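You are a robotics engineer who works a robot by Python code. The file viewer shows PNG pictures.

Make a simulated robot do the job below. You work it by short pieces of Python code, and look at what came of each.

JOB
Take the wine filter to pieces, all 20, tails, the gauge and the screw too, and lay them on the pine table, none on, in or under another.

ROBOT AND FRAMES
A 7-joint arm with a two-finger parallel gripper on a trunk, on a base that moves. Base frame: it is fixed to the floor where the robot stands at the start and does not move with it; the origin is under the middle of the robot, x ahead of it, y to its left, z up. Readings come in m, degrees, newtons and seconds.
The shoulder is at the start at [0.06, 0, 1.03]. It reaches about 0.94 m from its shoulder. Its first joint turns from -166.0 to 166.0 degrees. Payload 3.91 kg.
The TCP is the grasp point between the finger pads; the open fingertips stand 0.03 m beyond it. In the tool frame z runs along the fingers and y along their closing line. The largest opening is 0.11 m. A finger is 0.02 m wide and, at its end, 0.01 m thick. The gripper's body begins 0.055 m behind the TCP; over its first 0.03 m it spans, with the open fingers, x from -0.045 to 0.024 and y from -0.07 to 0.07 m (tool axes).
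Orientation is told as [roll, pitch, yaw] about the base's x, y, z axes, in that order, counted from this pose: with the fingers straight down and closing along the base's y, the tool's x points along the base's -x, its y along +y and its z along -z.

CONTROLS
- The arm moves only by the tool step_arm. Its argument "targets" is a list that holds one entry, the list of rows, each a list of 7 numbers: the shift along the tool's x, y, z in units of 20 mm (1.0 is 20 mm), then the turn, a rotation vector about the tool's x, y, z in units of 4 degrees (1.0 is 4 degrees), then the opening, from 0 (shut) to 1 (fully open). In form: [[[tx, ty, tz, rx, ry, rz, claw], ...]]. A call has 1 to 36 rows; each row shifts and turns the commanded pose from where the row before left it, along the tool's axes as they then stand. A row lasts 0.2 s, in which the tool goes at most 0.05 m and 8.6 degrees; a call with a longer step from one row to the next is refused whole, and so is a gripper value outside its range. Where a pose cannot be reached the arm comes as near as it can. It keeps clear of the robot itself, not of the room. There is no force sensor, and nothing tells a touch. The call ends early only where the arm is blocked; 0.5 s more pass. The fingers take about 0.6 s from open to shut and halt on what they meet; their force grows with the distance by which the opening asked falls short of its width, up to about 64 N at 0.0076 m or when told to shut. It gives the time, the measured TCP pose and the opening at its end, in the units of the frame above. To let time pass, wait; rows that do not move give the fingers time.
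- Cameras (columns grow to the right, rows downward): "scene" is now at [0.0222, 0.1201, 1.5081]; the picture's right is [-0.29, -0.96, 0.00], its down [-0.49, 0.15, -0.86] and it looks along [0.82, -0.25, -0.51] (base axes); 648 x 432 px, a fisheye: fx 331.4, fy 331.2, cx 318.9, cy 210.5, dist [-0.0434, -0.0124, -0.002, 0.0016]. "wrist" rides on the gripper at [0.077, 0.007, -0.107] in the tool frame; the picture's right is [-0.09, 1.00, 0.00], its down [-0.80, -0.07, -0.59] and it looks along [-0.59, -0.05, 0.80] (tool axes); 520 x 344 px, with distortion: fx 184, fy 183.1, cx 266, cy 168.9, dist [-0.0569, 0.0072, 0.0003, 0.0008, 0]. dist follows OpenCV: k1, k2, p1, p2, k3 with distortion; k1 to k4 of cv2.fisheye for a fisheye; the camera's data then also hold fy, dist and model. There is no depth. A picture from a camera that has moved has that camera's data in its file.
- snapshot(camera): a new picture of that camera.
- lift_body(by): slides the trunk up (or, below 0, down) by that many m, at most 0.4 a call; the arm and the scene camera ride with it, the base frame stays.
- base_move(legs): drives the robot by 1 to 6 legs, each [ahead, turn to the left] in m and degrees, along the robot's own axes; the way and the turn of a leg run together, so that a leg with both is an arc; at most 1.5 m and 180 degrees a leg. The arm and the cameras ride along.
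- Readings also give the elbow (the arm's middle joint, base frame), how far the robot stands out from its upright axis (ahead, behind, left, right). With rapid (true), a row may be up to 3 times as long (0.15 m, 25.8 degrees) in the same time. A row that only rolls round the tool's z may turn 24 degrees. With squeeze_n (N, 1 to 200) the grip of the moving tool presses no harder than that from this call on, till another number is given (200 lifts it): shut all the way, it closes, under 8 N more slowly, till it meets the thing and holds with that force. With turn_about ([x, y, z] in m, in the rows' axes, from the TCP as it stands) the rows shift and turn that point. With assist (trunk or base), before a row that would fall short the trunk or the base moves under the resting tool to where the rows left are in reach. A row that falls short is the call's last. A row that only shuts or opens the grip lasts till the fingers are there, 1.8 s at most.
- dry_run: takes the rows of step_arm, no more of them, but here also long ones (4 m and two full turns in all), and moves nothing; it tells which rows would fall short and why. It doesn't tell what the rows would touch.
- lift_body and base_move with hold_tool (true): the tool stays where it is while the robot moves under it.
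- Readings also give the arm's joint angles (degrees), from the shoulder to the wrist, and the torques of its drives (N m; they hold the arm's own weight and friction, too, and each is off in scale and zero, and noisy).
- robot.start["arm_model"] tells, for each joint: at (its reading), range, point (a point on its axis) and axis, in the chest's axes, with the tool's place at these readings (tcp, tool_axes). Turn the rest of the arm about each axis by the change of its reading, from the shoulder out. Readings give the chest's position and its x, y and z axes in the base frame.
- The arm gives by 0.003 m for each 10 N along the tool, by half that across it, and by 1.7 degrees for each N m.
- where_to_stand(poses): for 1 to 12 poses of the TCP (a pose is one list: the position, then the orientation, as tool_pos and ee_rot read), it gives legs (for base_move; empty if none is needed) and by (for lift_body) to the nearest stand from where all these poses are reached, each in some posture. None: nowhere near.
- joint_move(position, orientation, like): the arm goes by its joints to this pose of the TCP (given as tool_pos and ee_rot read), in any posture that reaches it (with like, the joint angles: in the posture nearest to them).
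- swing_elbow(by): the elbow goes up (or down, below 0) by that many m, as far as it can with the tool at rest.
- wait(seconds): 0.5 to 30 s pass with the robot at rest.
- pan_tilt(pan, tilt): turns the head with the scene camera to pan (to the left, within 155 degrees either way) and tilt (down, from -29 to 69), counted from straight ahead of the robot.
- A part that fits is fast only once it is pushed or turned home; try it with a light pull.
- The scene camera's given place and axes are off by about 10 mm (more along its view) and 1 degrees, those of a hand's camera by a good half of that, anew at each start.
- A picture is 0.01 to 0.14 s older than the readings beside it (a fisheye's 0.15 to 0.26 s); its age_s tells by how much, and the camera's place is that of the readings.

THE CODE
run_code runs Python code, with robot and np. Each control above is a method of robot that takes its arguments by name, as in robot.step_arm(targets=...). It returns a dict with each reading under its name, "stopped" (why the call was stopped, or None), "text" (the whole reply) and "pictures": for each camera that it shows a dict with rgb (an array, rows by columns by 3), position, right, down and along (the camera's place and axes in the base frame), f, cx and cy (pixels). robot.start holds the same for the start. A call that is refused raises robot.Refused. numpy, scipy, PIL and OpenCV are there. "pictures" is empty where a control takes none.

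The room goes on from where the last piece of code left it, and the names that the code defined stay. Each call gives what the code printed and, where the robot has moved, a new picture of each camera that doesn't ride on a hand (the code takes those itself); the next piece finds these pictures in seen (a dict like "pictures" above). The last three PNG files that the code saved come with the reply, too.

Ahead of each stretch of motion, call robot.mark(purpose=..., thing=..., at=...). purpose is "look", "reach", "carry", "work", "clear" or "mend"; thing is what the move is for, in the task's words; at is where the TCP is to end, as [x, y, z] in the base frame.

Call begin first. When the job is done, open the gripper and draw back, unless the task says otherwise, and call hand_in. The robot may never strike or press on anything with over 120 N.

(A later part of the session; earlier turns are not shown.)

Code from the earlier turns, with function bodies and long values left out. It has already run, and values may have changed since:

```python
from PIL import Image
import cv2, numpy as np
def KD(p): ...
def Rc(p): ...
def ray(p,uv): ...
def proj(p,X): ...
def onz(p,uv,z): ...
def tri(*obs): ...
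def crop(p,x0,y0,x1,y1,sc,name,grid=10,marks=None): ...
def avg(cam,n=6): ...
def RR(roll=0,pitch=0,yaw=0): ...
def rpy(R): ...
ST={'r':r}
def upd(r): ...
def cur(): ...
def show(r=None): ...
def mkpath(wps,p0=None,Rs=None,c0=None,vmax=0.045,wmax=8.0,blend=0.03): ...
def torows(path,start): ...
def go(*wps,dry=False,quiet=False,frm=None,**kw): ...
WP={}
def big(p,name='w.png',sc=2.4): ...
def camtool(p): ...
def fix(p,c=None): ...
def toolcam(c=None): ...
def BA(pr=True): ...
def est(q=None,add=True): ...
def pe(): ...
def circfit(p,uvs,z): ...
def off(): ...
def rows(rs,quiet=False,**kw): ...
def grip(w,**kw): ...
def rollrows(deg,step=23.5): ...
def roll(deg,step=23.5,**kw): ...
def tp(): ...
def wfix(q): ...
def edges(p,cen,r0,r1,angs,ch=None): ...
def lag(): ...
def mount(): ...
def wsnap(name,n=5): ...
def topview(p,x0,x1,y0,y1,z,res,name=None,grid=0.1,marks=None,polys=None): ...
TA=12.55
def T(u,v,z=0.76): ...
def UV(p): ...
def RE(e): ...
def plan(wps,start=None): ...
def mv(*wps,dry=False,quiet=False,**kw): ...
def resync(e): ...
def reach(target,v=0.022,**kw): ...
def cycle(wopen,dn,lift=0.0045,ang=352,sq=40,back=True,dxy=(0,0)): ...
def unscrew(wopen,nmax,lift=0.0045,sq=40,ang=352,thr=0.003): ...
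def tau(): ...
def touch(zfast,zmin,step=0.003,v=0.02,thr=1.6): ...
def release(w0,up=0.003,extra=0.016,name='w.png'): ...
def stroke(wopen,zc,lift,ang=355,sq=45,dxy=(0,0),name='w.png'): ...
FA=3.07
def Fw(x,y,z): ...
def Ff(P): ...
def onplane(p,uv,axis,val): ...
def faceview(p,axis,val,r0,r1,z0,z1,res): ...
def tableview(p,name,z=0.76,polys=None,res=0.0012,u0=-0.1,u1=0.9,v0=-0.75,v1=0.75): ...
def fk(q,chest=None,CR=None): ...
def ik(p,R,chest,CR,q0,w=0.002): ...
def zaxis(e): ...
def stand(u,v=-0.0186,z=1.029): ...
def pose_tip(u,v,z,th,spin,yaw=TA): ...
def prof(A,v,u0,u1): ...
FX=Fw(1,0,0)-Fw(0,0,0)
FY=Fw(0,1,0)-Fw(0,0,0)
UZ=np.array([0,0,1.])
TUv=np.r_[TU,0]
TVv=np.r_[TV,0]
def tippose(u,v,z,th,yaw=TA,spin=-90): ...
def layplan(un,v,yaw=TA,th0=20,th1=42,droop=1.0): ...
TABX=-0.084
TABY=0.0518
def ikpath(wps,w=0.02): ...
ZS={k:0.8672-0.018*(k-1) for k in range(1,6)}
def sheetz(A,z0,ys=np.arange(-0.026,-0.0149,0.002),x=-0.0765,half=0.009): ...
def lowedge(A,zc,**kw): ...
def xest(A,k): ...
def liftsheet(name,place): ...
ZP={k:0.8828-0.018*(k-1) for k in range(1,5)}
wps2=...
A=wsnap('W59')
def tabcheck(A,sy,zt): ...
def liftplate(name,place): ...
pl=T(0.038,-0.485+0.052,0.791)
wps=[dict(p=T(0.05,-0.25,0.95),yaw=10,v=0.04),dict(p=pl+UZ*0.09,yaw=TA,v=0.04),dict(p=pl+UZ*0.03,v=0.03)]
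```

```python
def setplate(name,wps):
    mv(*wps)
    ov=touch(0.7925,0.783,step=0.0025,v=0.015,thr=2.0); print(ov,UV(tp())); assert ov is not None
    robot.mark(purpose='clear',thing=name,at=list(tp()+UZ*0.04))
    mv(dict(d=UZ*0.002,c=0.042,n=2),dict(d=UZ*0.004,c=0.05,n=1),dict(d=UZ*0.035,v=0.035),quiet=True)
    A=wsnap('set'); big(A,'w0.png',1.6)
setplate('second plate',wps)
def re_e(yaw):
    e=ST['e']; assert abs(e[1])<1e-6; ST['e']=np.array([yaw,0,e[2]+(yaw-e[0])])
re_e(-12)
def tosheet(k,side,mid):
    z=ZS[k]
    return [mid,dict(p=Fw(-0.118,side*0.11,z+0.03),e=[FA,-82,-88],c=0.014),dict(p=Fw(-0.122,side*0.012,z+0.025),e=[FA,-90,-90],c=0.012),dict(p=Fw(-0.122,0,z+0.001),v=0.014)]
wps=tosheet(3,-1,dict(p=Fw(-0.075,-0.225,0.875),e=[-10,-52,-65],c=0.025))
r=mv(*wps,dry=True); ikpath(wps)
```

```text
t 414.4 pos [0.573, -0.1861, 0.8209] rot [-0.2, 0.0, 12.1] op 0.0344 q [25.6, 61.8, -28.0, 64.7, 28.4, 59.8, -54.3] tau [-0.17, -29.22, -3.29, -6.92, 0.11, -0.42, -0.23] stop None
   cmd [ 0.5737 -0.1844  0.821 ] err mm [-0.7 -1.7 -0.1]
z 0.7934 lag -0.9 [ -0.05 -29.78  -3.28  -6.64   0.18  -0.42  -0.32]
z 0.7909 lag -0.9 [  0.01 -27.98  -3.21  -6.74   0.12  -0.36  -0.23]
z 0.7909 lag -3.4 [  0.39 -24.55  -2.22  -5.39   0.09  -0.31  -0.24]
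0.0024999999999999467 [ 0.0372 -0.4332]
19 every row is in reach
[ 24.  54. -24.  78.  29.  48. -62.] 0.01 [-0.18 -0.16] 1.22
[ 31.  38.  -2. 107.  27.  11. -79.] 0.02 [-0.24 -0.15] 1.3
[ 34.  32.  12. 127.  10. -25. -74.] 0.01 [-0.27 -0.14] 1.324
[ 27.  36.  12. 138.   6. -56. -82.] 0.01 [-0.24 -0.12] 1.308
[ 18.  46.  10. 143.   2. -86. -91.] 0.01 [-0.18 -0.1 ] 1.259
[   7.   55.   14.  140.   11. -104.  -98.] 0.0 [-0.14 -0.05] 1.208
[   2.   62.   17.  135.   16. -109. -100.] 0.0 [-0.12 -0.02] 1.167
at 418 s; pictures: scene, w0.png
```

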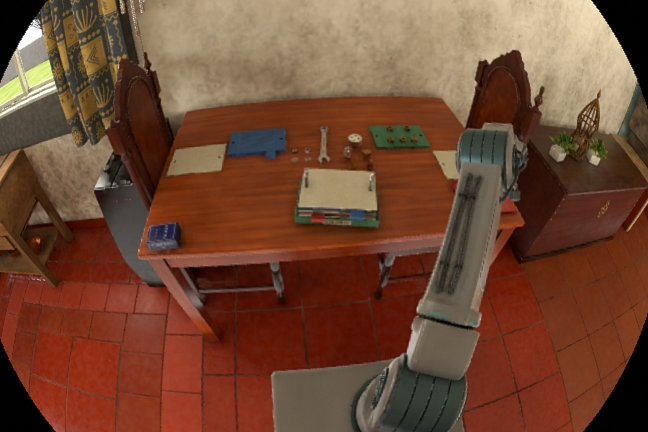

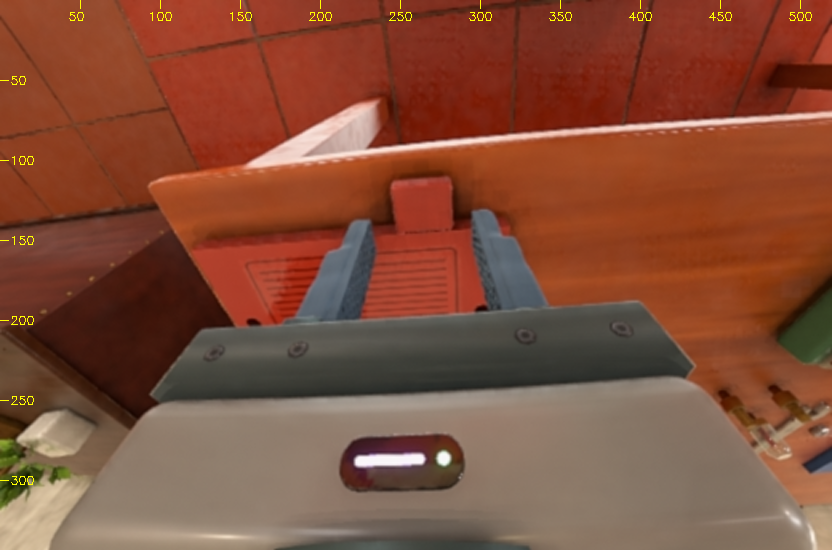

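```python
robot.mark(purpose='reach',thing='third sheet',at=list(Fw(-0.1005,0,ZS[3])))
mv(*wps)
def slideon(k,name):
    A=wsnap(name+'a'); dz=lowedge(A,ZS[k])+0.0031-tp()[2]; print('dz',dz,Ff(tp())); assert abs(dz)<0.003
    mv(dict(d=FX*0.008+UZ*dz,c=0.0086,cnow=True,n=2),dict(d=FX*0.0145,v=0.005))
    A=wsnap(name+'b'); print(Ff(tp()),'above edge',tp()[2]-lowedge(A,ZS[k]+0.0005,ys=np.arange(-0.024,-0.0149,0.002)))
    crop(A,205,0,355,205,5,'w.png')
slideon(3,'S3')
```

```text
t 421.8 pos [0.4532, 0.2633, 0.8322] rot [-90.1, 0.3, 92.9] op 0.0119 q [14.9, 68.4, 28.5, 133.6, 6.0, -112.2, -114.5] tau [-0.5, -19.52, 3.86, 0.43, -0.44, -1.14, -0.26] stop None
   cmd [0.4524 0.2638 0.8322] err mm [ 0.8 -0.5  0. ]
dz 0.00029999999999952287 [-0.1212 -0.0005  0.8322]
t 423.1 pos [0.4744, 0.2653, 0.8325] rot [-90.1, 0.3, 92.9] op 0.0083 q [15.1, 67.4, 28.1, 130.7, 6.0, -108.2, -114.3] tau [-0.44, -20.54, 4.42, -0.14, -0.34, -1.13, -0.33] stop None
   cmd [0.4748 0.265  0.8325] err mm [-0.4  0.3  0. ]
[-0.0999  0.0004  0.8325] above edge 0.0035000000000003917
at 423 s; pictures: scene, w.png
```

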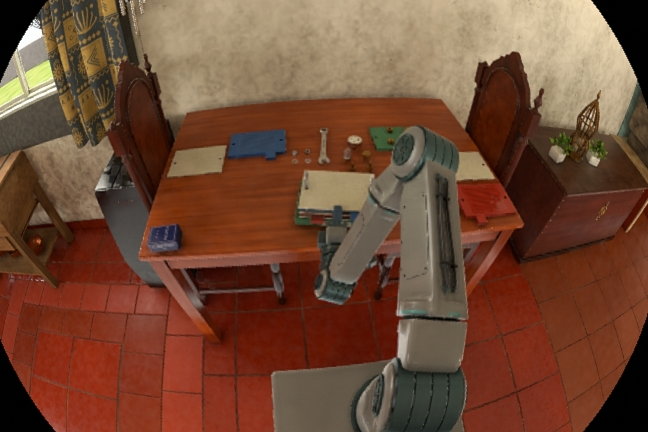

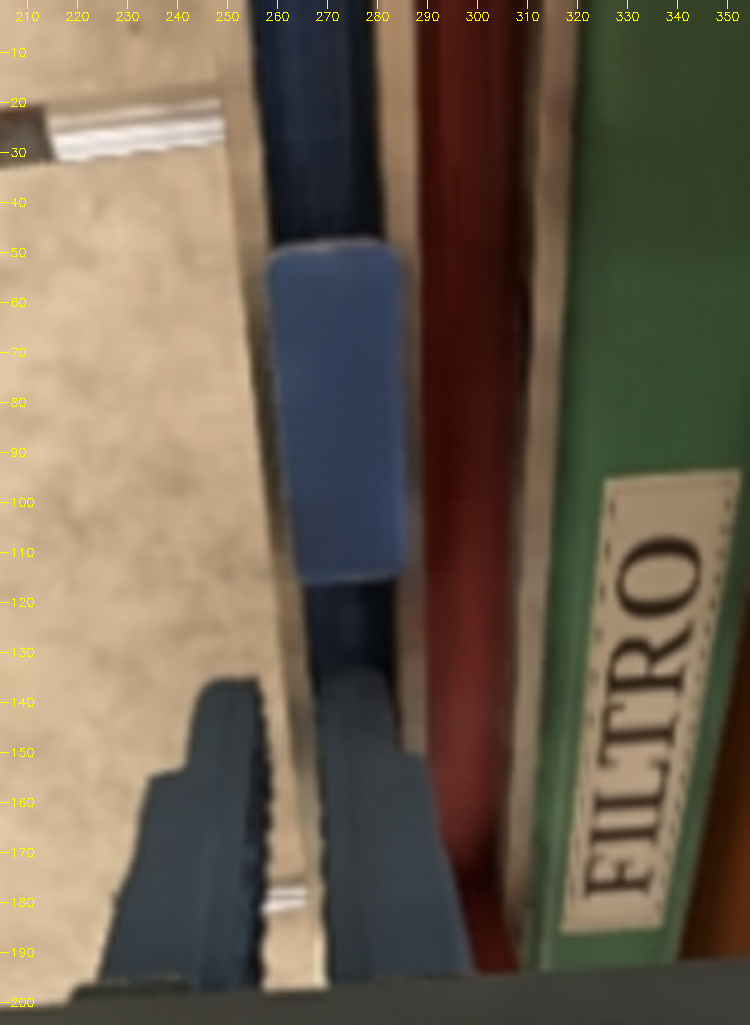

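```python
hover,down,st,out=layplan(0.215,-0.258,droop=0.2)
liftsheet('third sheet',down['p'])
wps=[dict(**tippose(0.125,-0.225,0.925,4,yaw=10),v=0.04),dict(**tippose(0.205,-0.258,0.885,14),v=0.035),dict(**hover,v=0.03)]
r=mv(*wps,dict(**down,v=0.009),*st,*out,dry=True); ikpath(wps+st)
```

```text
opening 0.0021
t 426.7 pos [0.476, 0.265, 0.9206] rot [-90.1, 0.3, 92.9] op 0.0021 q [19.1, 52.9, 35.1, 137.3, 12.3, -100.7, -115.9] tau [-0.12, -19.54, 4.19, -0.89, -0.45, -1.43, -0.28] stop None
   cmd [0.4765 0.2651 0.921 ] err mm [-0.5 -0.1 -0.4]
28 every row is in reach
[  28.   49.   29.  137.    1.  -91. -112.] 0.0 [-0.19 -0.14] 1.253
[  38.   46.   22.  130.  -17.  -77. -103.] 0.01 [-0.23 -0.19] 1.267
[ 43.  48.  18. 116. -31. -61. -93.] 0.01 [-0.24 -0.22] 1.256
[ 40.  55.  17.  99. -35. -43. -87.] 0.0 [-0.21 -0.22] 1.216
[ 38.  61.  16.  93. -35. -40. -87.] 0.0 [-0.19 -0.22] 1.182
[ 38.  59.  17.  91. -38. -26. -83.] 0.0 [-0.19 -0.22] 1.191
[ 40.  61.  23.  86. -42.  -8. -81.] 0.01 [-0.19 -0.23] 1.183
at 427 s; pictures: scene, w.png
```

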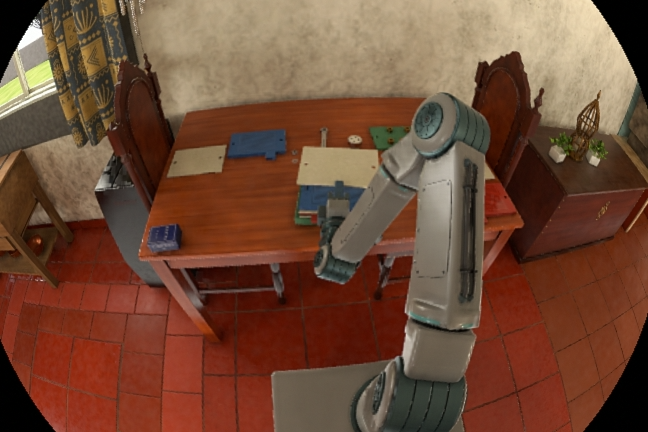

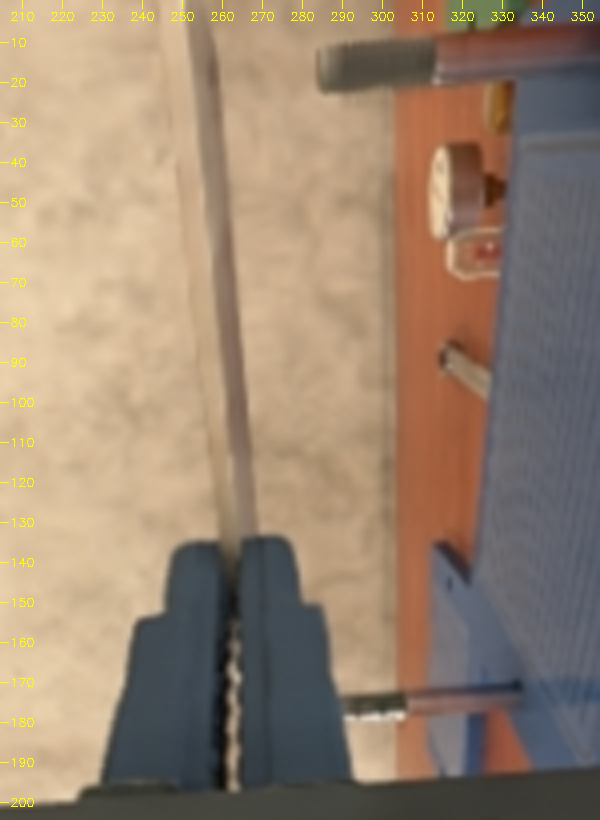

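```python
hover,down,st,out=layplan(0.215,-0.258,droop=0.2,th1=38)
def laysheet(name,wps,down,st,out):
    mv(*wps); print(UV(tp()),ST['r']['elbow'])
    assert np.linalg.norm(tp()-ST['cmd'][0])<0.006 and ST['r']['opening']>0.0012
    mv(dict(**down,v=0.009),*st)
    robot.mark(purpose='clear',thing=name,at=list(tp()-TUv*0.04+UZ*0.03))
    mv(*out)
    A=wsnap('laid'); big(A); return A
A=laysheet('third sheet',wps,down,st,out)
```

```text
t 429.6 pos [0.6974, 0.0199, 0.849] rot [-70.0, 0.0, 102.7] op 0.0021 q [39.1, 58.2, 16.9, 94.7, -36.2, -38.7, -85.7] tau [0.08, -25.86, 3.27, -5.06, 0.19, -1.44, -0.35] stop None
   cmd [0.696  0.0221 0.8478] err mm [ 1.4 -2.2  1.2]
[ 0.2032 -0.2605] [0.2977, -0.0313, 1.2005]
t 432.4 pos [0.6983, 0.0229, 0.7977] rot [-51.8, 0.1, 102.4] op 0.0215 q [37.4, 60.3, 18.1, 88.1, -42.1, -16.2, -79.1] tau [0.4, -26.82, 3.25, -5.28, 0.11, -1.14, -0.34] stop None
   cmd [0.6975 0.0225 0.7966] err mm [0.8 0.4 1.1]
t 433.8 pos [0.6596, 0.0138, 0.8269] rot [-51.9, 0.1, 102.4] op 0.0215 q [39.5, 53.1, 17.1, 97.8, -41.6, -19.3, -79.1] tau [0.61, -24.36, 3.27, -5.52, 0.01, -0.99, -0.25] stop None
   cmd [0.6595 0.014  0.8266] err mm [ 0.1 -0.2  0.3]
at 434 s; pictures: scene, w.png
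```

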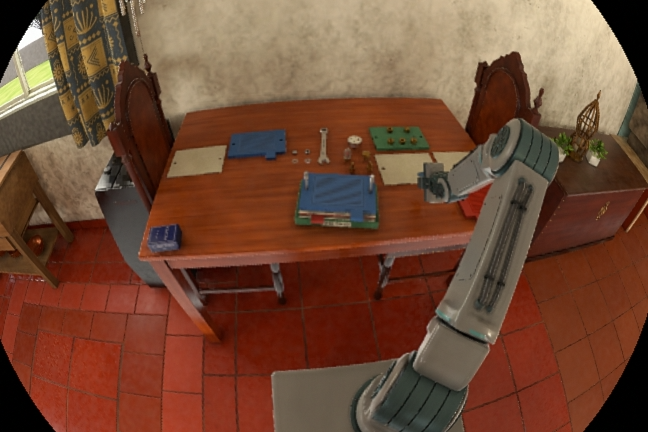

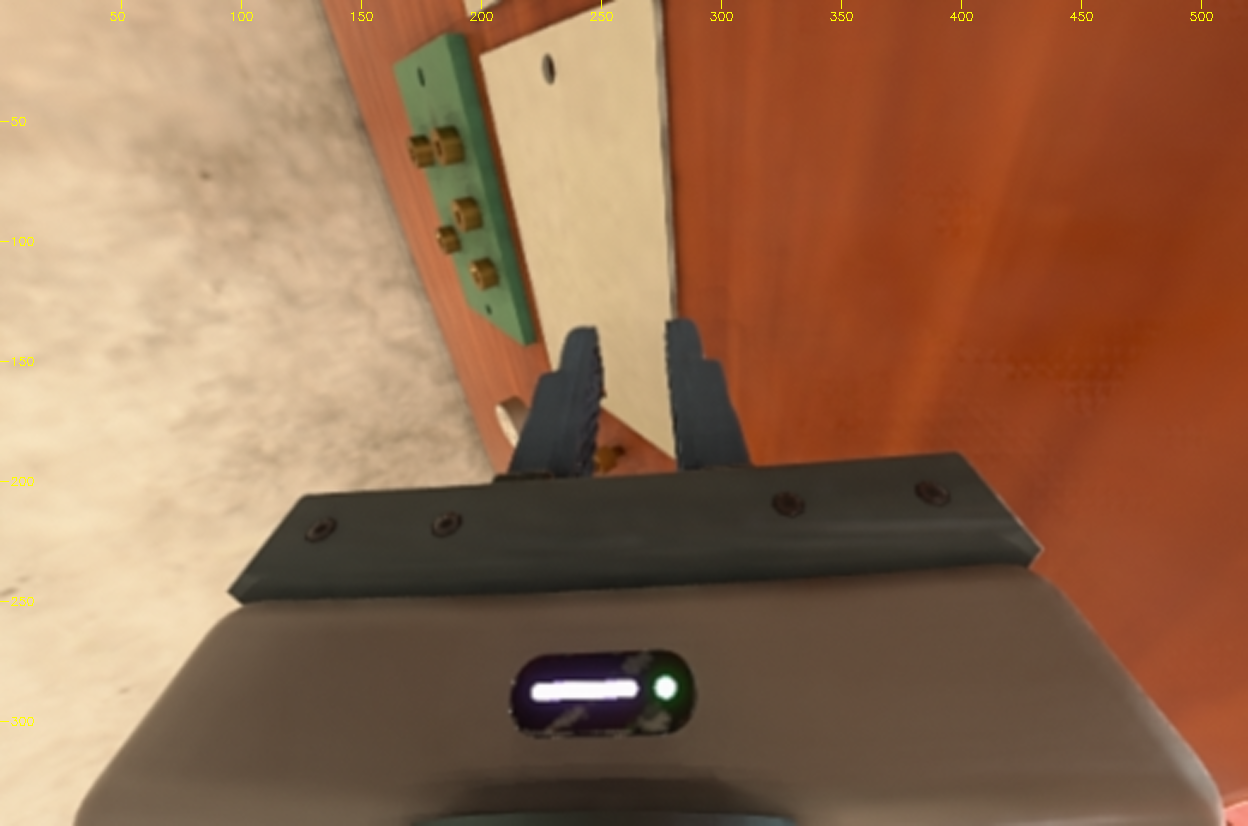

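```python
e3=[FA,-22,0]; g3=Fw(-0.0815,-TABY,0.8205)-0.03*zaxis(e3)
robot.mark(purpose='reach',thing='third plate',at=list(g3))
wps=[dict(p=T(0.09,-0.17,0.905),e=[-5,-50,-55],c=0.04),dict(p=g3+[-0.004,-0.01,0.06],e=e3,c=0.052),dict(p=g3+UZ*0.03,v=0.02)]
r=mv(*wps,dry=True); ikpath(wps)
pl=T(0.141,0.49-0.052,0.7646)-0.03*zaxis([TA,-22,0])
print(ik(pl,RE([TA,-22,0]),np.array(ST['r']['chest position']),np.array(ST['r']['chest axes']).T,np.array([-40,70,0,50,0,40,40.])))
```

```text
15 every row is in reach
[ 30.  42.  10. 111. -15. -23. -72.] 0.01 [-0.22 -0.15] 1.287
[ 20.  32.   6. 121.  11. -24. -65.] 0.01 [-0.25 -0.09] 1.332
[ 11.  27.   2. 122.  28.  -8. -55.] 0.01 [-0.27 -0.05] 1.35
[-14.  26. -21. 121.  31.  10. -29.] 0.02 [-0.28  0.02] 1.355
[-19.  30. -22. 119.  35.  12. -22.] 0.0 [-0.26  0.04] 1.34
(array([-44.999 ,  70.7177, -10.8183,  49.1993,  -6.6405,  44.2705,  47.1624]), np.float64(2.532321436307369e-05))
at 434 s; pictures: scene
```

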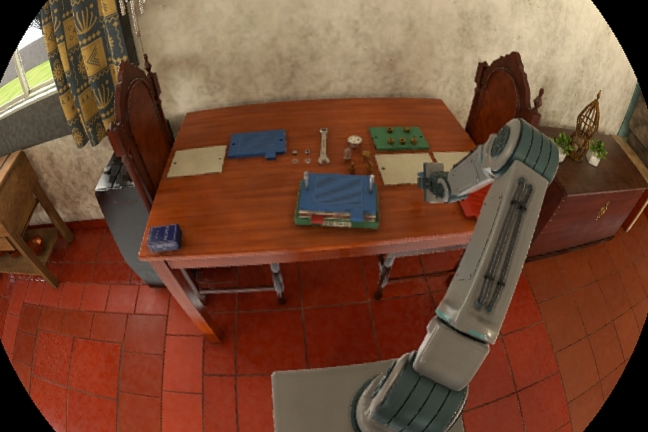

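```python
e3=[FA,-16,0]; g3=Fw(-0.0818,-TABY,0.8168+0.0028)-0.03*zaxis(e3)
wps=[dict(p=T(0.06,-0.18,0.905),e=[-5,-46,-55],c=0.04),dict(p=g3+[-0.006,-0.01,0.06],e=e3,c=0.052),dict(p=g3+UZ*0.03,v=0.02)]
r=mv(*wps,dry=True)
if 'every row' in r['text']:
    mv(*wps); A=wsnap('W60'); tabcheck(A,-1,0.8295)
```

```text
15 every row is in reach
t 437.5 pos [0.489, 0.2124, 0.8802] rot [0.2, -15.8, 2.8] op 0.0574 q [-24.8, 33.9, -31.4, 114.5, 37.4, 23.9, -22.7] tau [-0.62, -18.0, -2.39, -5.07, 0.04, -0.5, -0.25] stop None
   cmd [0.487  0.2138 0.8784] err mm [ 2.  -1.4  1.8]
at 437 s; pictures: scene, w.png
```

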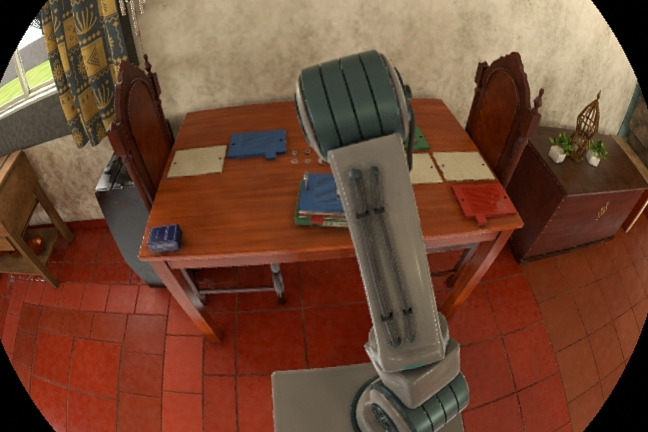

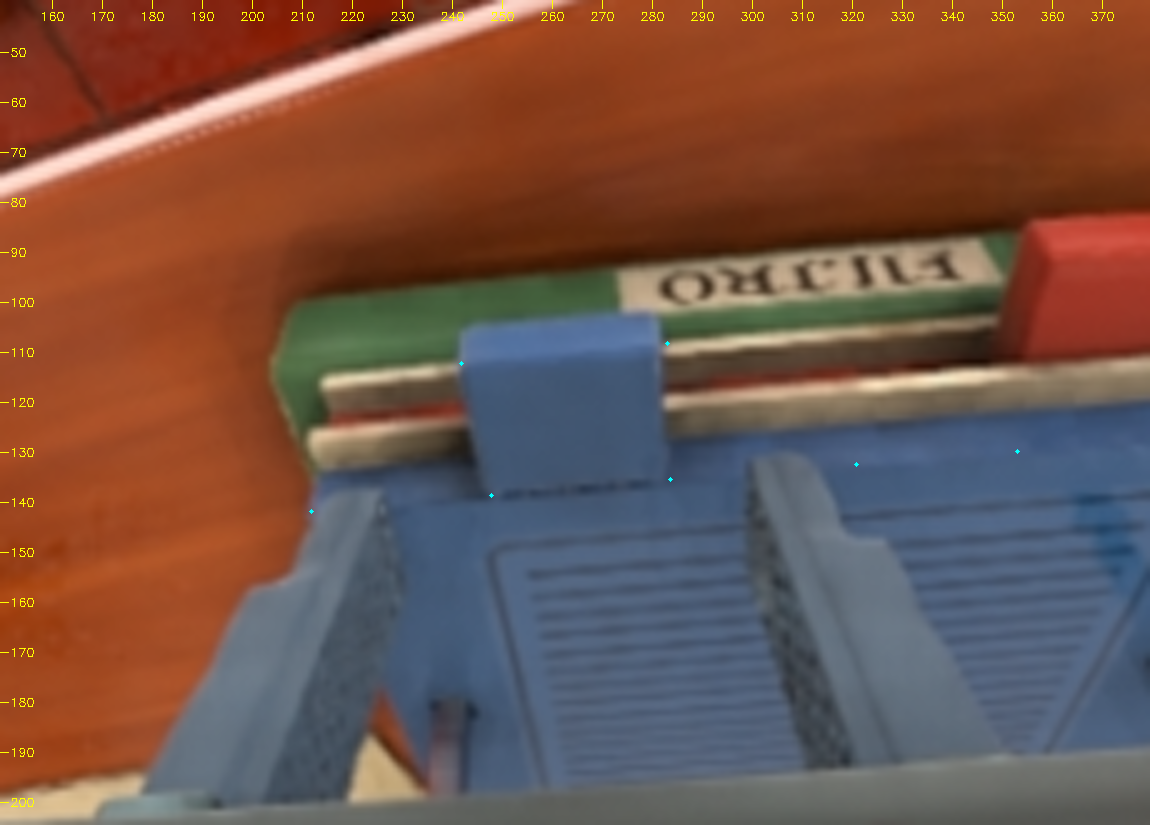

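```python
mv(dict(p=g3-FX*0.002+FY*0.0005,v=0.012))
pl=T(0.141,0.49-0.052,0.7637)-0.03*zaxis([TA,-16,0])
liftplate('third plate',pl)
wps=[dict(p=T(0.085,0.21,0.95),yaw=9,v=0.04),dict(p=pl+UZ*0.085-TUv*0.01-TVv*0.01,yaw=TA,v=0.04),dict(p=pl+UZ*0.03,v=0.03)]
r=mv(*wps,dict(p=pl-UZ*0.006),dry=True); print(pl)
```

```text
t 438.6 pos [0.4847, 0.2141, 0.8486] rot [-0.1, -15.8, 2.9] op 0.0518 q [-21.5, 36.5, -26.8, 115.5, 40.2, 19.4, -25.3] tau [0.08, -19.71, -2.08, -4.62, 0.06, -0.37, -0.31] stop None
   cmd [0.485  0.2141 0.8484] err mm [-0.3 -0.   0.2]
opening 0.0343 [-0.0924 -0.0511  0.8485]
t 440.5 pos [0.4852, 0.214, 0.8773] rot [-0.2, -15.5, 2.9] op 0.0343 q [-25.2, 33.8, -31.4, 115.1, 36.6, 23.6, -21.8] tau [-0.17, -19.74, -2.78, -6.27, 0.19, -0.67, -0.2] stop None
   cmd [0.485  0.2141 0.8764] err mm [ 0.2 -0.1  0.9]
t 442.8 pos [0.4847, 0.2144, 0.954] rot [0.1, -16.1, 2.7] op 0.0343 q [-33.7, 27.4, -42.2, 112.6, 30.2, 33.5, -16.2] tau [0.39, -17.72, -2.69, -7.45, 0.29, -0.66, -0.25] stop None
   cmd [0.485  0.2141 0.954 ] err mm [-0.3  0.3  0. ]
15 every row is in reach
[0.4769 0.6864 0.7925]
at 443 s; pictures: scene, w.png
```

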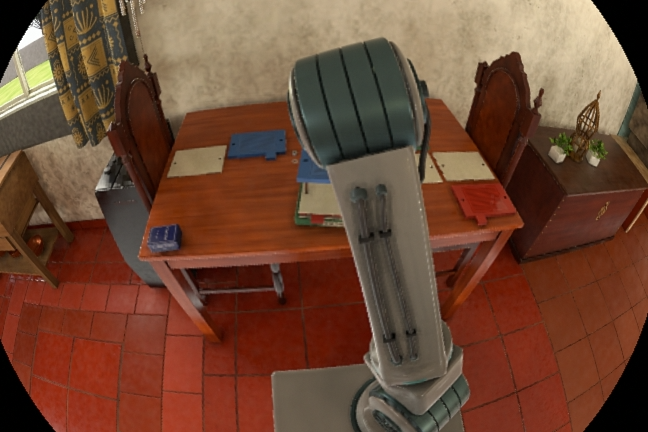

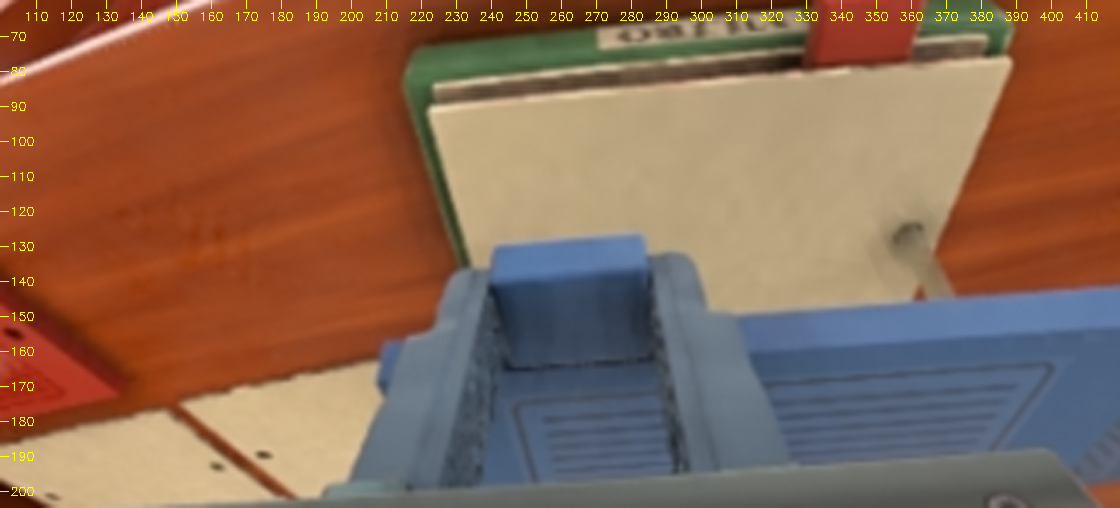

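```python
def setplate(name,wps,z0=0.7925):
    mv(*wps)
    ov=touch(z0,z0-0.01,step=0.0025,v=0.015,thr=2.0); print(ov,UV(tp())); assert ov is not None
    robot.mark(purpose='clear',thing=name,at=list(tp()+UZ*0.04))
    mv(dict(d=UZ*0.002,c=0.042,n=2),dict(d=UZ*0.004,c=0.05,n=1),dict(d=UZ*0.035,v=0.035),quiet=True)
    A=wsnap('set'); big(A,'w0.png',1.6)
setplate('third plate',wps,0.794)
```

```text
t 446.0 pos [0.4763, 0.6861, 0.8212] rot [0.0, -16.2, 12.6] op 0.0343 q [-50.8, 74.6, -35.5, 41.2, 27.6, 57.4, 30.9] tau [0.17, -31.74, -3.36, -6.84, -0.01, -0.89, -0.3] stop None
   cmd [0.4769 0.6864 0.8225] err mm [-0.6 -0.3 -1.3]
z 0.7942 lag -0.2 [  0.37 -31.35  -3.57  -7.26  -0.13  -0.71  -0.28]
z 0.7933 lag -1.8 [ -0.44 -29.16  -3.25  -6.48  -0.01  -0.58  -0.18]
0.0015999999999999348 [0.1317 0.438 ]
at 449 s; pictures: scene, w0.png
```

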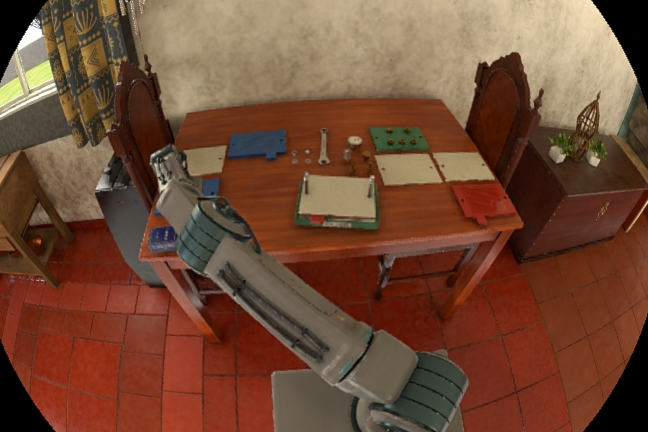

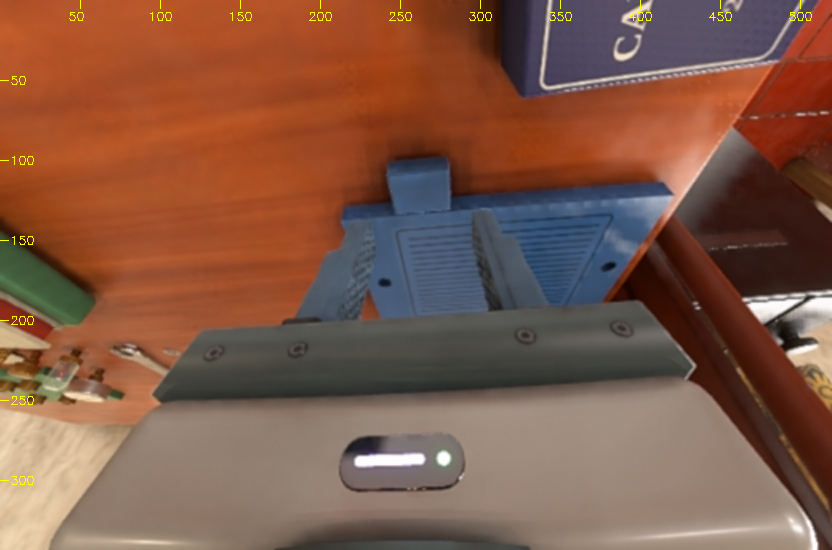

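```python
for k,pts in (('W60',[(150,77),(200,58),(245,43)]),('W59',[(150,87),(210,65.5),(280,44)]),('W52',[(155,101.5),(250,71),(340,45)])):
    print(k,[UV(x).round(4) for x in onz(fix(WP[k]),pts,0.759)])
print(UV(Fw(-0.155,0.045,0)),UV(Fw(-0.155,-0.024,0)))
wps=tosheet(4,1,dict(p=Fw(-0.07,0.24,0.87),e=[28,-54,-55],c=0.025))
r=mv(*wps,dry=True); ikpath(wps)
```

```text
W60 [array([ 0.0014, -0.1419]), array([ 0.    , -0.0797]), array([-0.0002, -0.0315])]
W59 [array([ 0.0023, -0.0544]), array([0.0012, 0.0284]), array([0.0015, 0.1114])]
W52 [array([ 0.0033, -0.1789]), array([ 0.002 , -0.0368]), array([0.0007, 0.0767])]
[-0.0082  0.0806] [-0.0195  0.0126]
21 every row is in reach
[-56.  61. -34.  71.  24.  31.   5.] 0.01 [-0.26  0.26] 1.187
[-54.  52. -28.  91.  11.   7. -11.] 0.01 [-0.27  0.23] 1.24
[-53.  48. -29. 106.  -1. -17. -20.] 0.01 [-0.27  0.22] 1.262
[-65.  56. -43. 119.  11. -37. -31.] 0.01 [-0.31  0.27] 1.225
[-76.  72. -51. 126.  35. -45. -40.] 0.01 [-0.36  0.33] 1.13
[-75.  83. -51. 132.  44. -57. -38.] 0.0 [-0.34  0.34] 1.054
[-70.  91. -48. 132.  47. -64. -33.] 0.0 [-0.32  0.33] 1.002
at 449 s; pictures: scene
```

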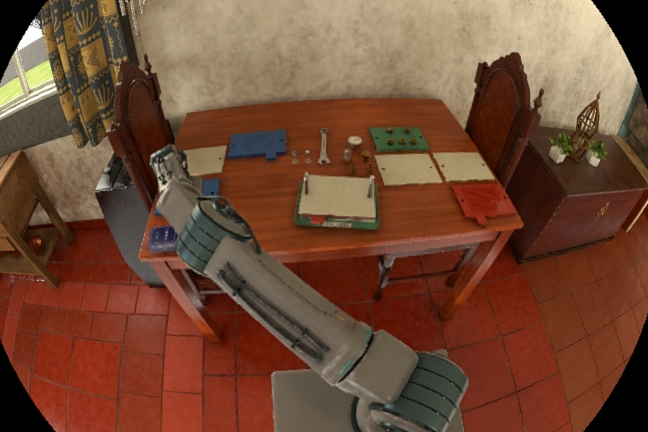

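```python
robot.mark(purpose='reach',thing='fourth sheet',at=list(Fw(-0.1005,0,ZS[4])))
mv(*wps); print(ST['r']['elbow'])
A=wsnap('W61',10); crop(A,225,0,355,205,5,'w.png')
Image.fromarray(faceview(A,0,-0.0765,-0.125,0.05,0.75,0.83,0.00012)).save('a.png')
```

```text
t 454.0 pos [0.455, 0.264, 0.815] rot [-89.9, -0.1, 93.3] op 0.0125 q [-65.3, 85.5, -44.6, 131.8, 45.6, -69.8, -38.1] tau [0.31, -18.17, -6.21, 2.51, 0.99, -0.78, -0.35] stop None
   cmd [0.4524 0.2638 0.8142] err mm [2.6 0.2 0.8]
[0.0904, 0.4787, 1.0366]
at 454 s; pictures: scene, w.png, a.png
```

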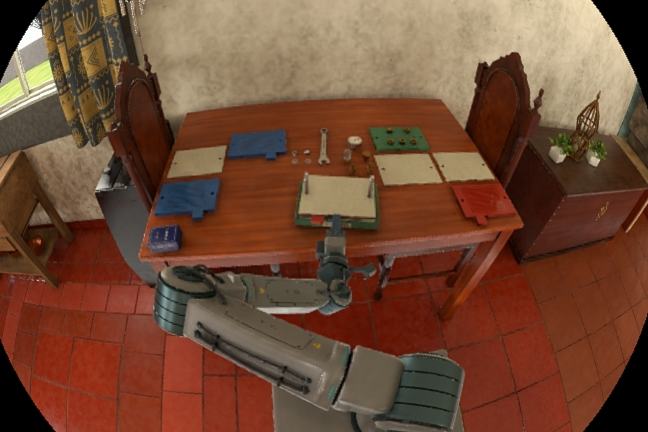

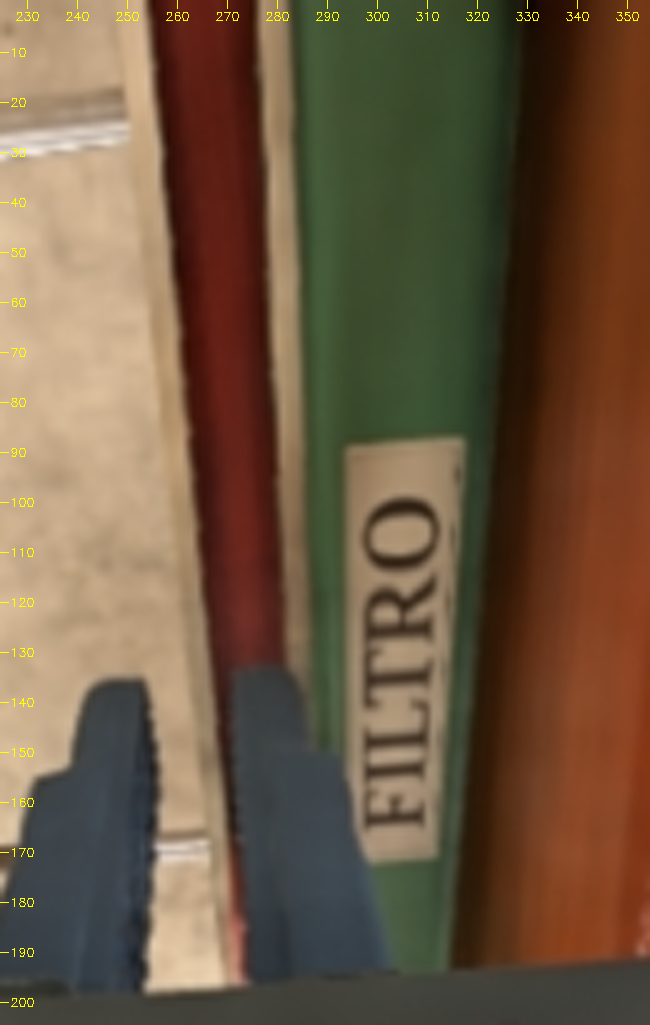

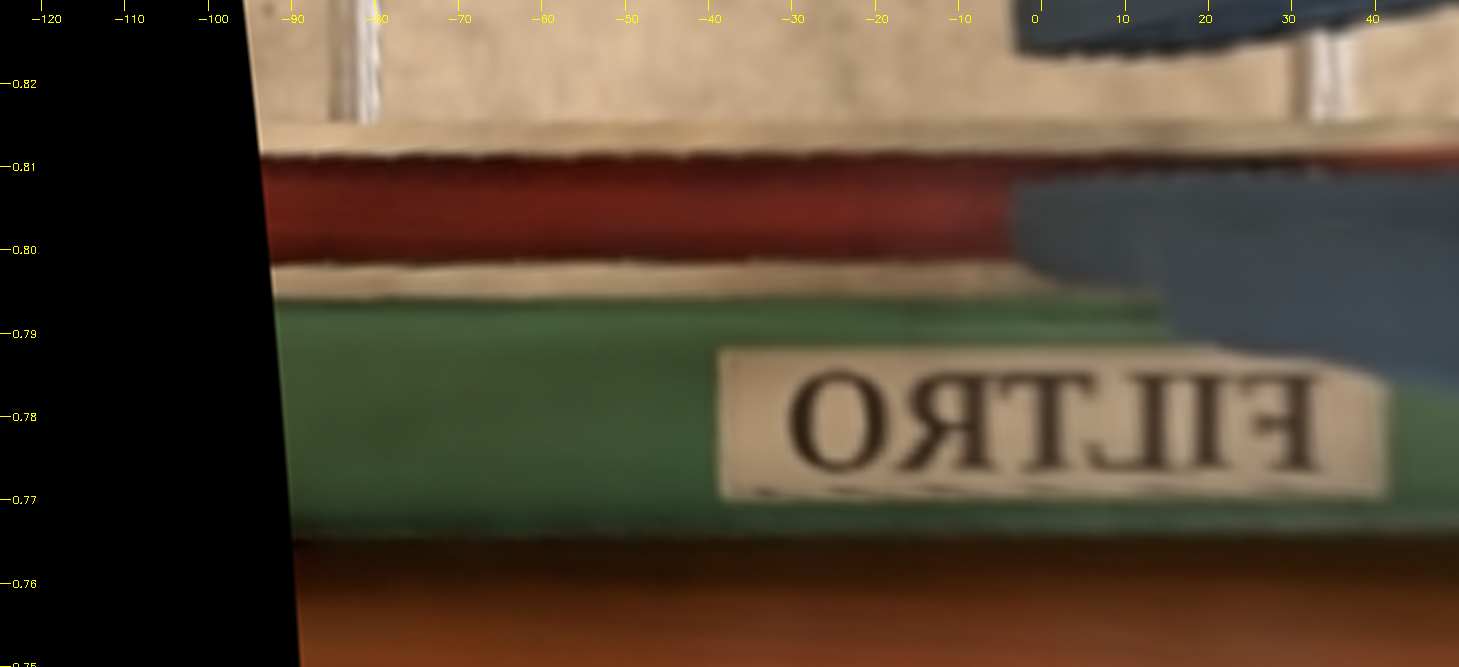

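```python
def slideon(k,name,adv=0.0225):
    A=wsnap(name+'a'); dz=lowedge(A,ZS[k])+0.0031-tp()[2]; print('dz',dz,Ff(tp())); assert abs(dz)<0.003
    mv(dict(d=FX*0.008+UZ*dz,c=0.0086,cnow=True,n=2),dict(d=FX*(adv-0.008),v=0.005))
    A=wsnap(name+'b'); print(Ff(tp()),'above edge',tp()[2]-lowedge(A,ZS[k]+0.0005,ys=np.arange(-0.024,-0.0149,0.002)))
    crop(A,205,0,355,205,5,'w.png')
slideon(4,'S4',0.021)
```

```text
dz -4.440892098500626e-16 [-0.1194  0.0001  0.815 ]
t 455.4 pos [0.4745, 0.2656, 0.8157] rot [-89.7, -0.1, 93.1] op 0.0087 q [-63.4, 85.7, -46.2, 129.1, 43.7, -68.5, -38.7] tau [0.2, -18.14, -6.8, 2.03, 0.82, -0.96, -0.26] stop None
   cmd [0.4733 0.2649 0.8142] err mm [1.2 0.7 1.5]
[-0.0998  0.0006  0.8157] above edge 0.0037000000000004807
at 455 s; pictures: scene, w.png
```

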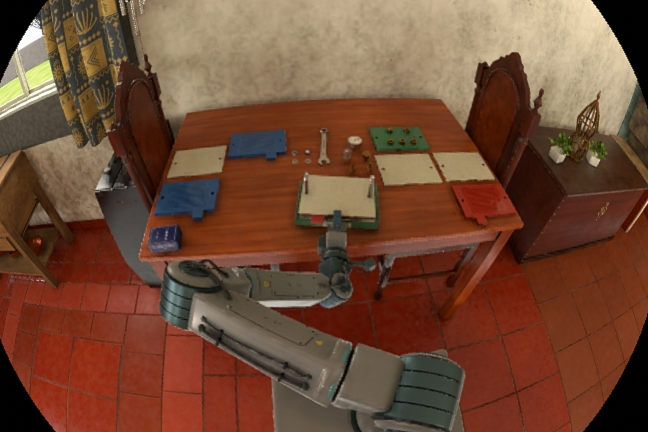

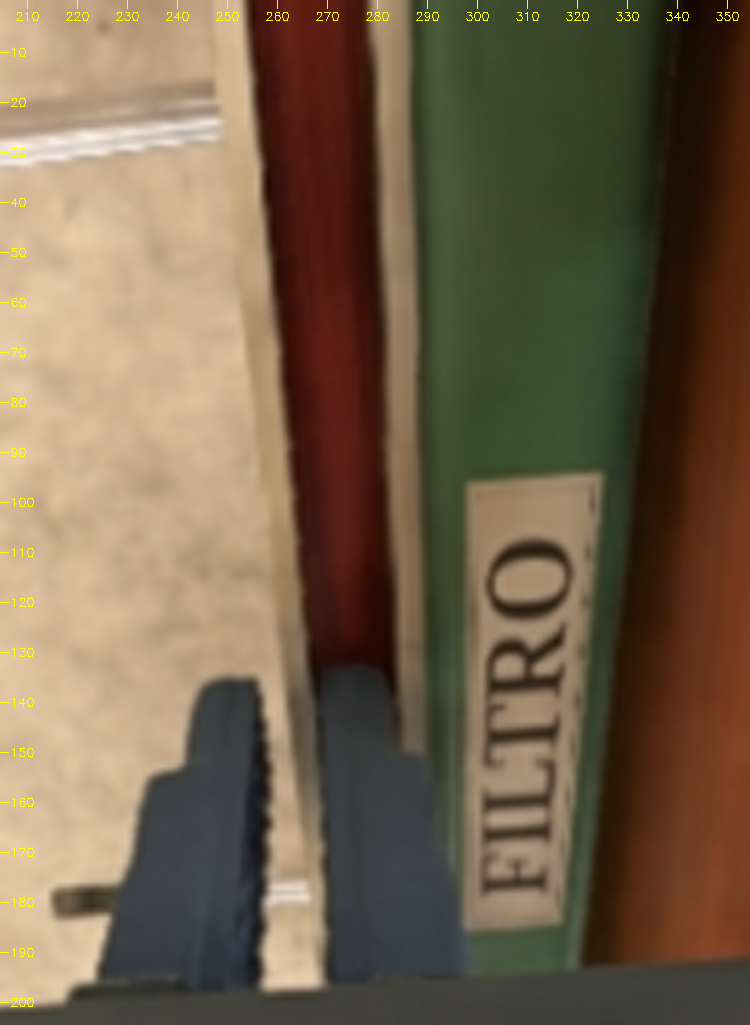

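```python
hover,down,st,out=layplan(0.202,0.266,droop=0.2,th1=38)
liftsheet('fourth sheet',down['p'])
wps=[dict(**tippose(0.115,0.235,0.925,3,yaw=10),v=0.04),dict(**tippose(0.195,0.266,0.885,14),v=0.035),dict(**hover,v=0.03)]
r=mv(*wps,dict(**down,v=0.009),*st,*out,dry=True); ikpath(wps+st)
```

```text
opening 0.0025
t 459.4 pos [0.477, 0.2644, 0.9218] rot [-90.0, 0.1, 93.2] op 0.0025 q [-66.8, 72.1, -57.1, 137.3, 31.0, -65.5, -39.4] tau [0.31, -17.36, -6.76, 0.45, 1.08, -1.07, -0.28] stop None
   cmd [0.475 0.265 0.921] err mm [ 2.  -0.6  0.8]
27 every row is in reach
[-71.  71. -57. 135.  33. -61. -43.] 0.0 [-0.32  0.32] 1.138
[-79.  69. -57. 125.  40. -48. -52.] 0.0 [-0.37  0.33] 1.147
[-78.  70. -58. 111.  41. -36. -59.] 0.0 [-0.37  0.33] 1.142
[-67.  71. -52.  96.  33. -25. -59.] 0.0 [-0.3   0.31] 1.135
[-64.  75. -50.  91.  33. -23. -59.] 0.0 [-0.28  0.3 ] 1.108
[-59.  70. -44.  90.  26. -16. -60.] 0.0 [-0.26  0.28] 1.136
[-53.  67. -37.  86.  21.  -8. -62.] 0.0 [-0.24  0.26] 1.153
at 459 s; pictures: scene, w.png
```

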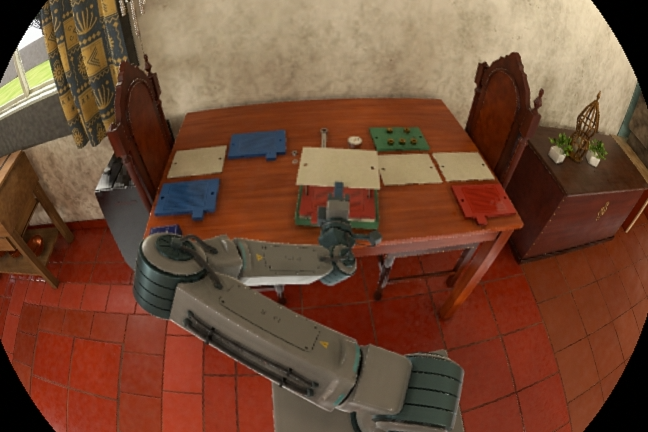

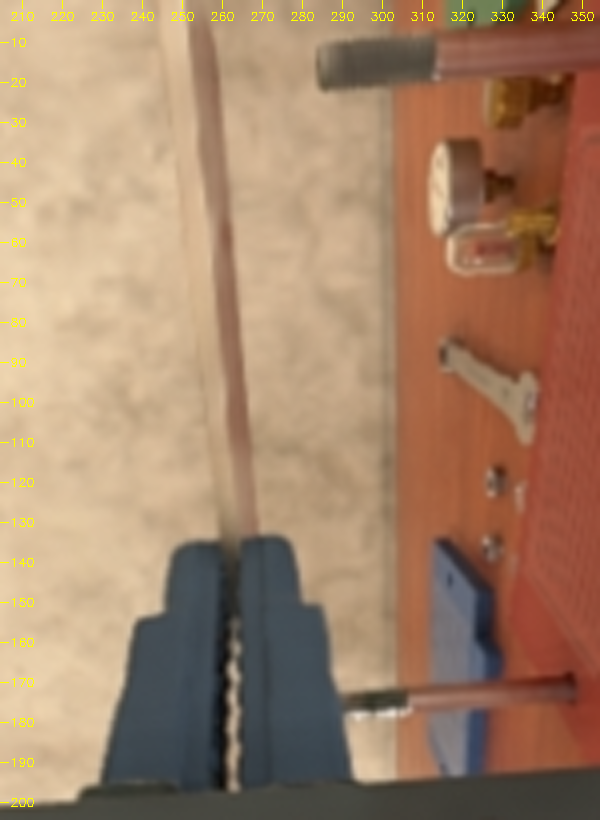

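```python
hover,down,st,out=layplan(0.202,0.266,droop=0.2,th1=37)
A=laysheet('fourth sheet',wps,down,st,out)
```

```text
t 462.0 pos [0.5688, 0.5306, 0.848] rot [-69.9, 0.4, 102.4] op 0.0025 q [-64.1, 72.1, -50.1, 92.8, 31.4, -22.3, -59.7] tau [-0.15, -24.63, -7.4, -2.96, 0.2, -1.14, -0.33] stop None
   cmd [0.5695 0.5308 0.8478] err mm [-0.7 -0.2  0.2]
[0.1886 0.266 ] [0.0987, 0.4618, 1.1264]
t 464.6 pos [0.5714, 0.5306, 0.7952] rot [-52.9, 0.2, 102.2] op 0.0218 q [-54.3, 68.0, -38.8, 86.2, 20.7, -8.2, -60.5] tau [0.14, -25.25, -5.28, -4.36, 0.05, -0.87, -0.35] stop None
   cmd [0.5706 0.531  0.7964] err mm [ 0.8 -0.4 -1.2]
t 466.0 pos [0.5335, 0.5221, 0.8249] rot [-52.9, 0.2, 102.3] op 0.0218 q [-59.3, 61.9, -40.1, 95.8, 20.1, -10.4, -60.4] tau [-0.22, -24.18, -5.97, -4.26, 0.08, -0.85, -0.33] stop None
   cmd [0.5325 0.5226 0.8264] err mm [ 1.  -0.5 -1.5]
at 466 s; pictures: scene, w.png
```

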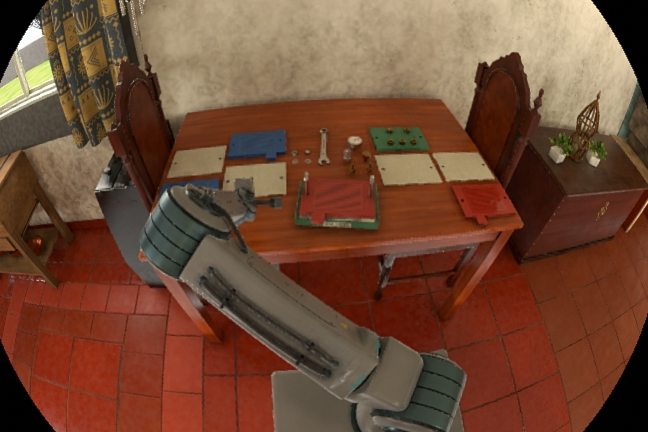

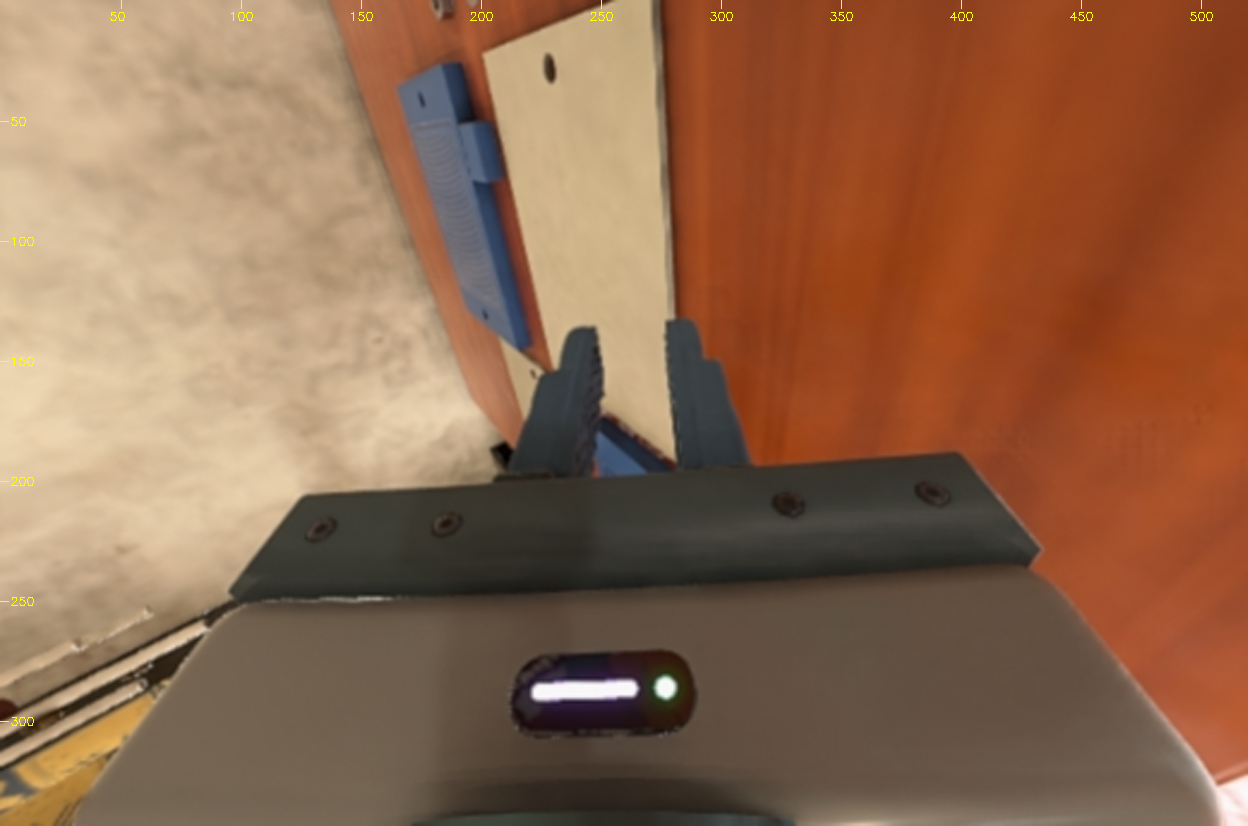

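```python
print([UV(x).round(3) for x in onz(A,[(200.5,22),(273,20),(279,187),(208,70)],0.762)])
robot.mark(purpose='reach',thing='fourth plate',at=list(Fw(TABX,TABY,ZP[4])))
wps=[dict(p=T(0.075,0.21,0.895),e=[20,-28,-40],c=0.04),dict(p=Fw(TABX-0.004,TABY+0.006,0.89),e=[FA,0,0],c=0.052),dict(p=Fw(TABX-0.001,TABY+0.001,0.859),v=0.02)]
r=mv(*wps,dry=True); ikpath(wps)
```

```text
[array([0.366, 0.161]), array([0.21 , 0.179]), array([0.217, 0.365]), array([0.379, 0.223])]
17 every row is in reach
[-53.  52. -31. 100.  20.  -7. -58.] 0.0 [-0.26  0.23] 1.241
[-46.  42. -25. 105.  26.   4. -53.] 0.0 [-0.27  0.17] 1.292
[-46.  38. -30. 105.  31.  19. -42.] 0.0 [-0.28  0.16] 1.311
[-45.  40. -36. 102.  33.  34. -27.] 0.0 [-0.26  0.16] 1.302
[-41.  44. -40.  98.  35.  48. -12.] 0.0 [-0.24  0.15] 1.288
[-37.  48. -39.  97.  38.  50.  -9.] 0.0 [-0.22  0.15] 1.267
at 466 s; pictures: scene
```

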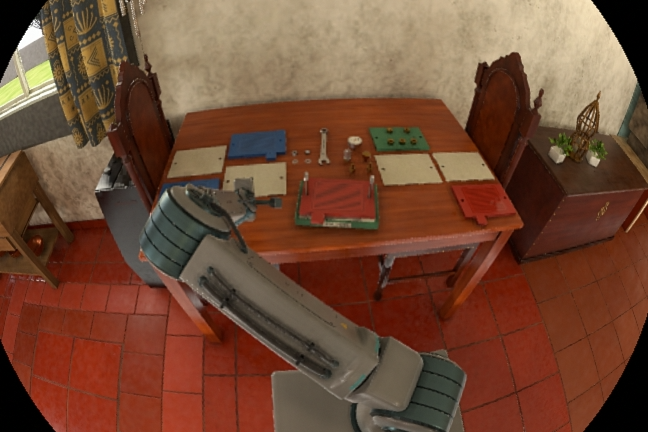

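```python
mv(*wps); A=wsnap('W62'); tabcheck(A,1,0.8115)
```

```text
t 469.9 pos [0.4859, 0.3188, 0.8589] rot [-0.1, 0.2, 3.0] op 0.0515 q [-38.2, 48.2, -41.4, 96.6, 39.3, 51.0, -10.0] tau [0.16, -21.79, -4.58, -5.32, -0.01, -0.03, -0.25] stop None
   cmd [0.4865 0.3185 0.859 ] err mm [-0.6  0.3 -0.1]
at 470 s; pictures: scene, w.png
```

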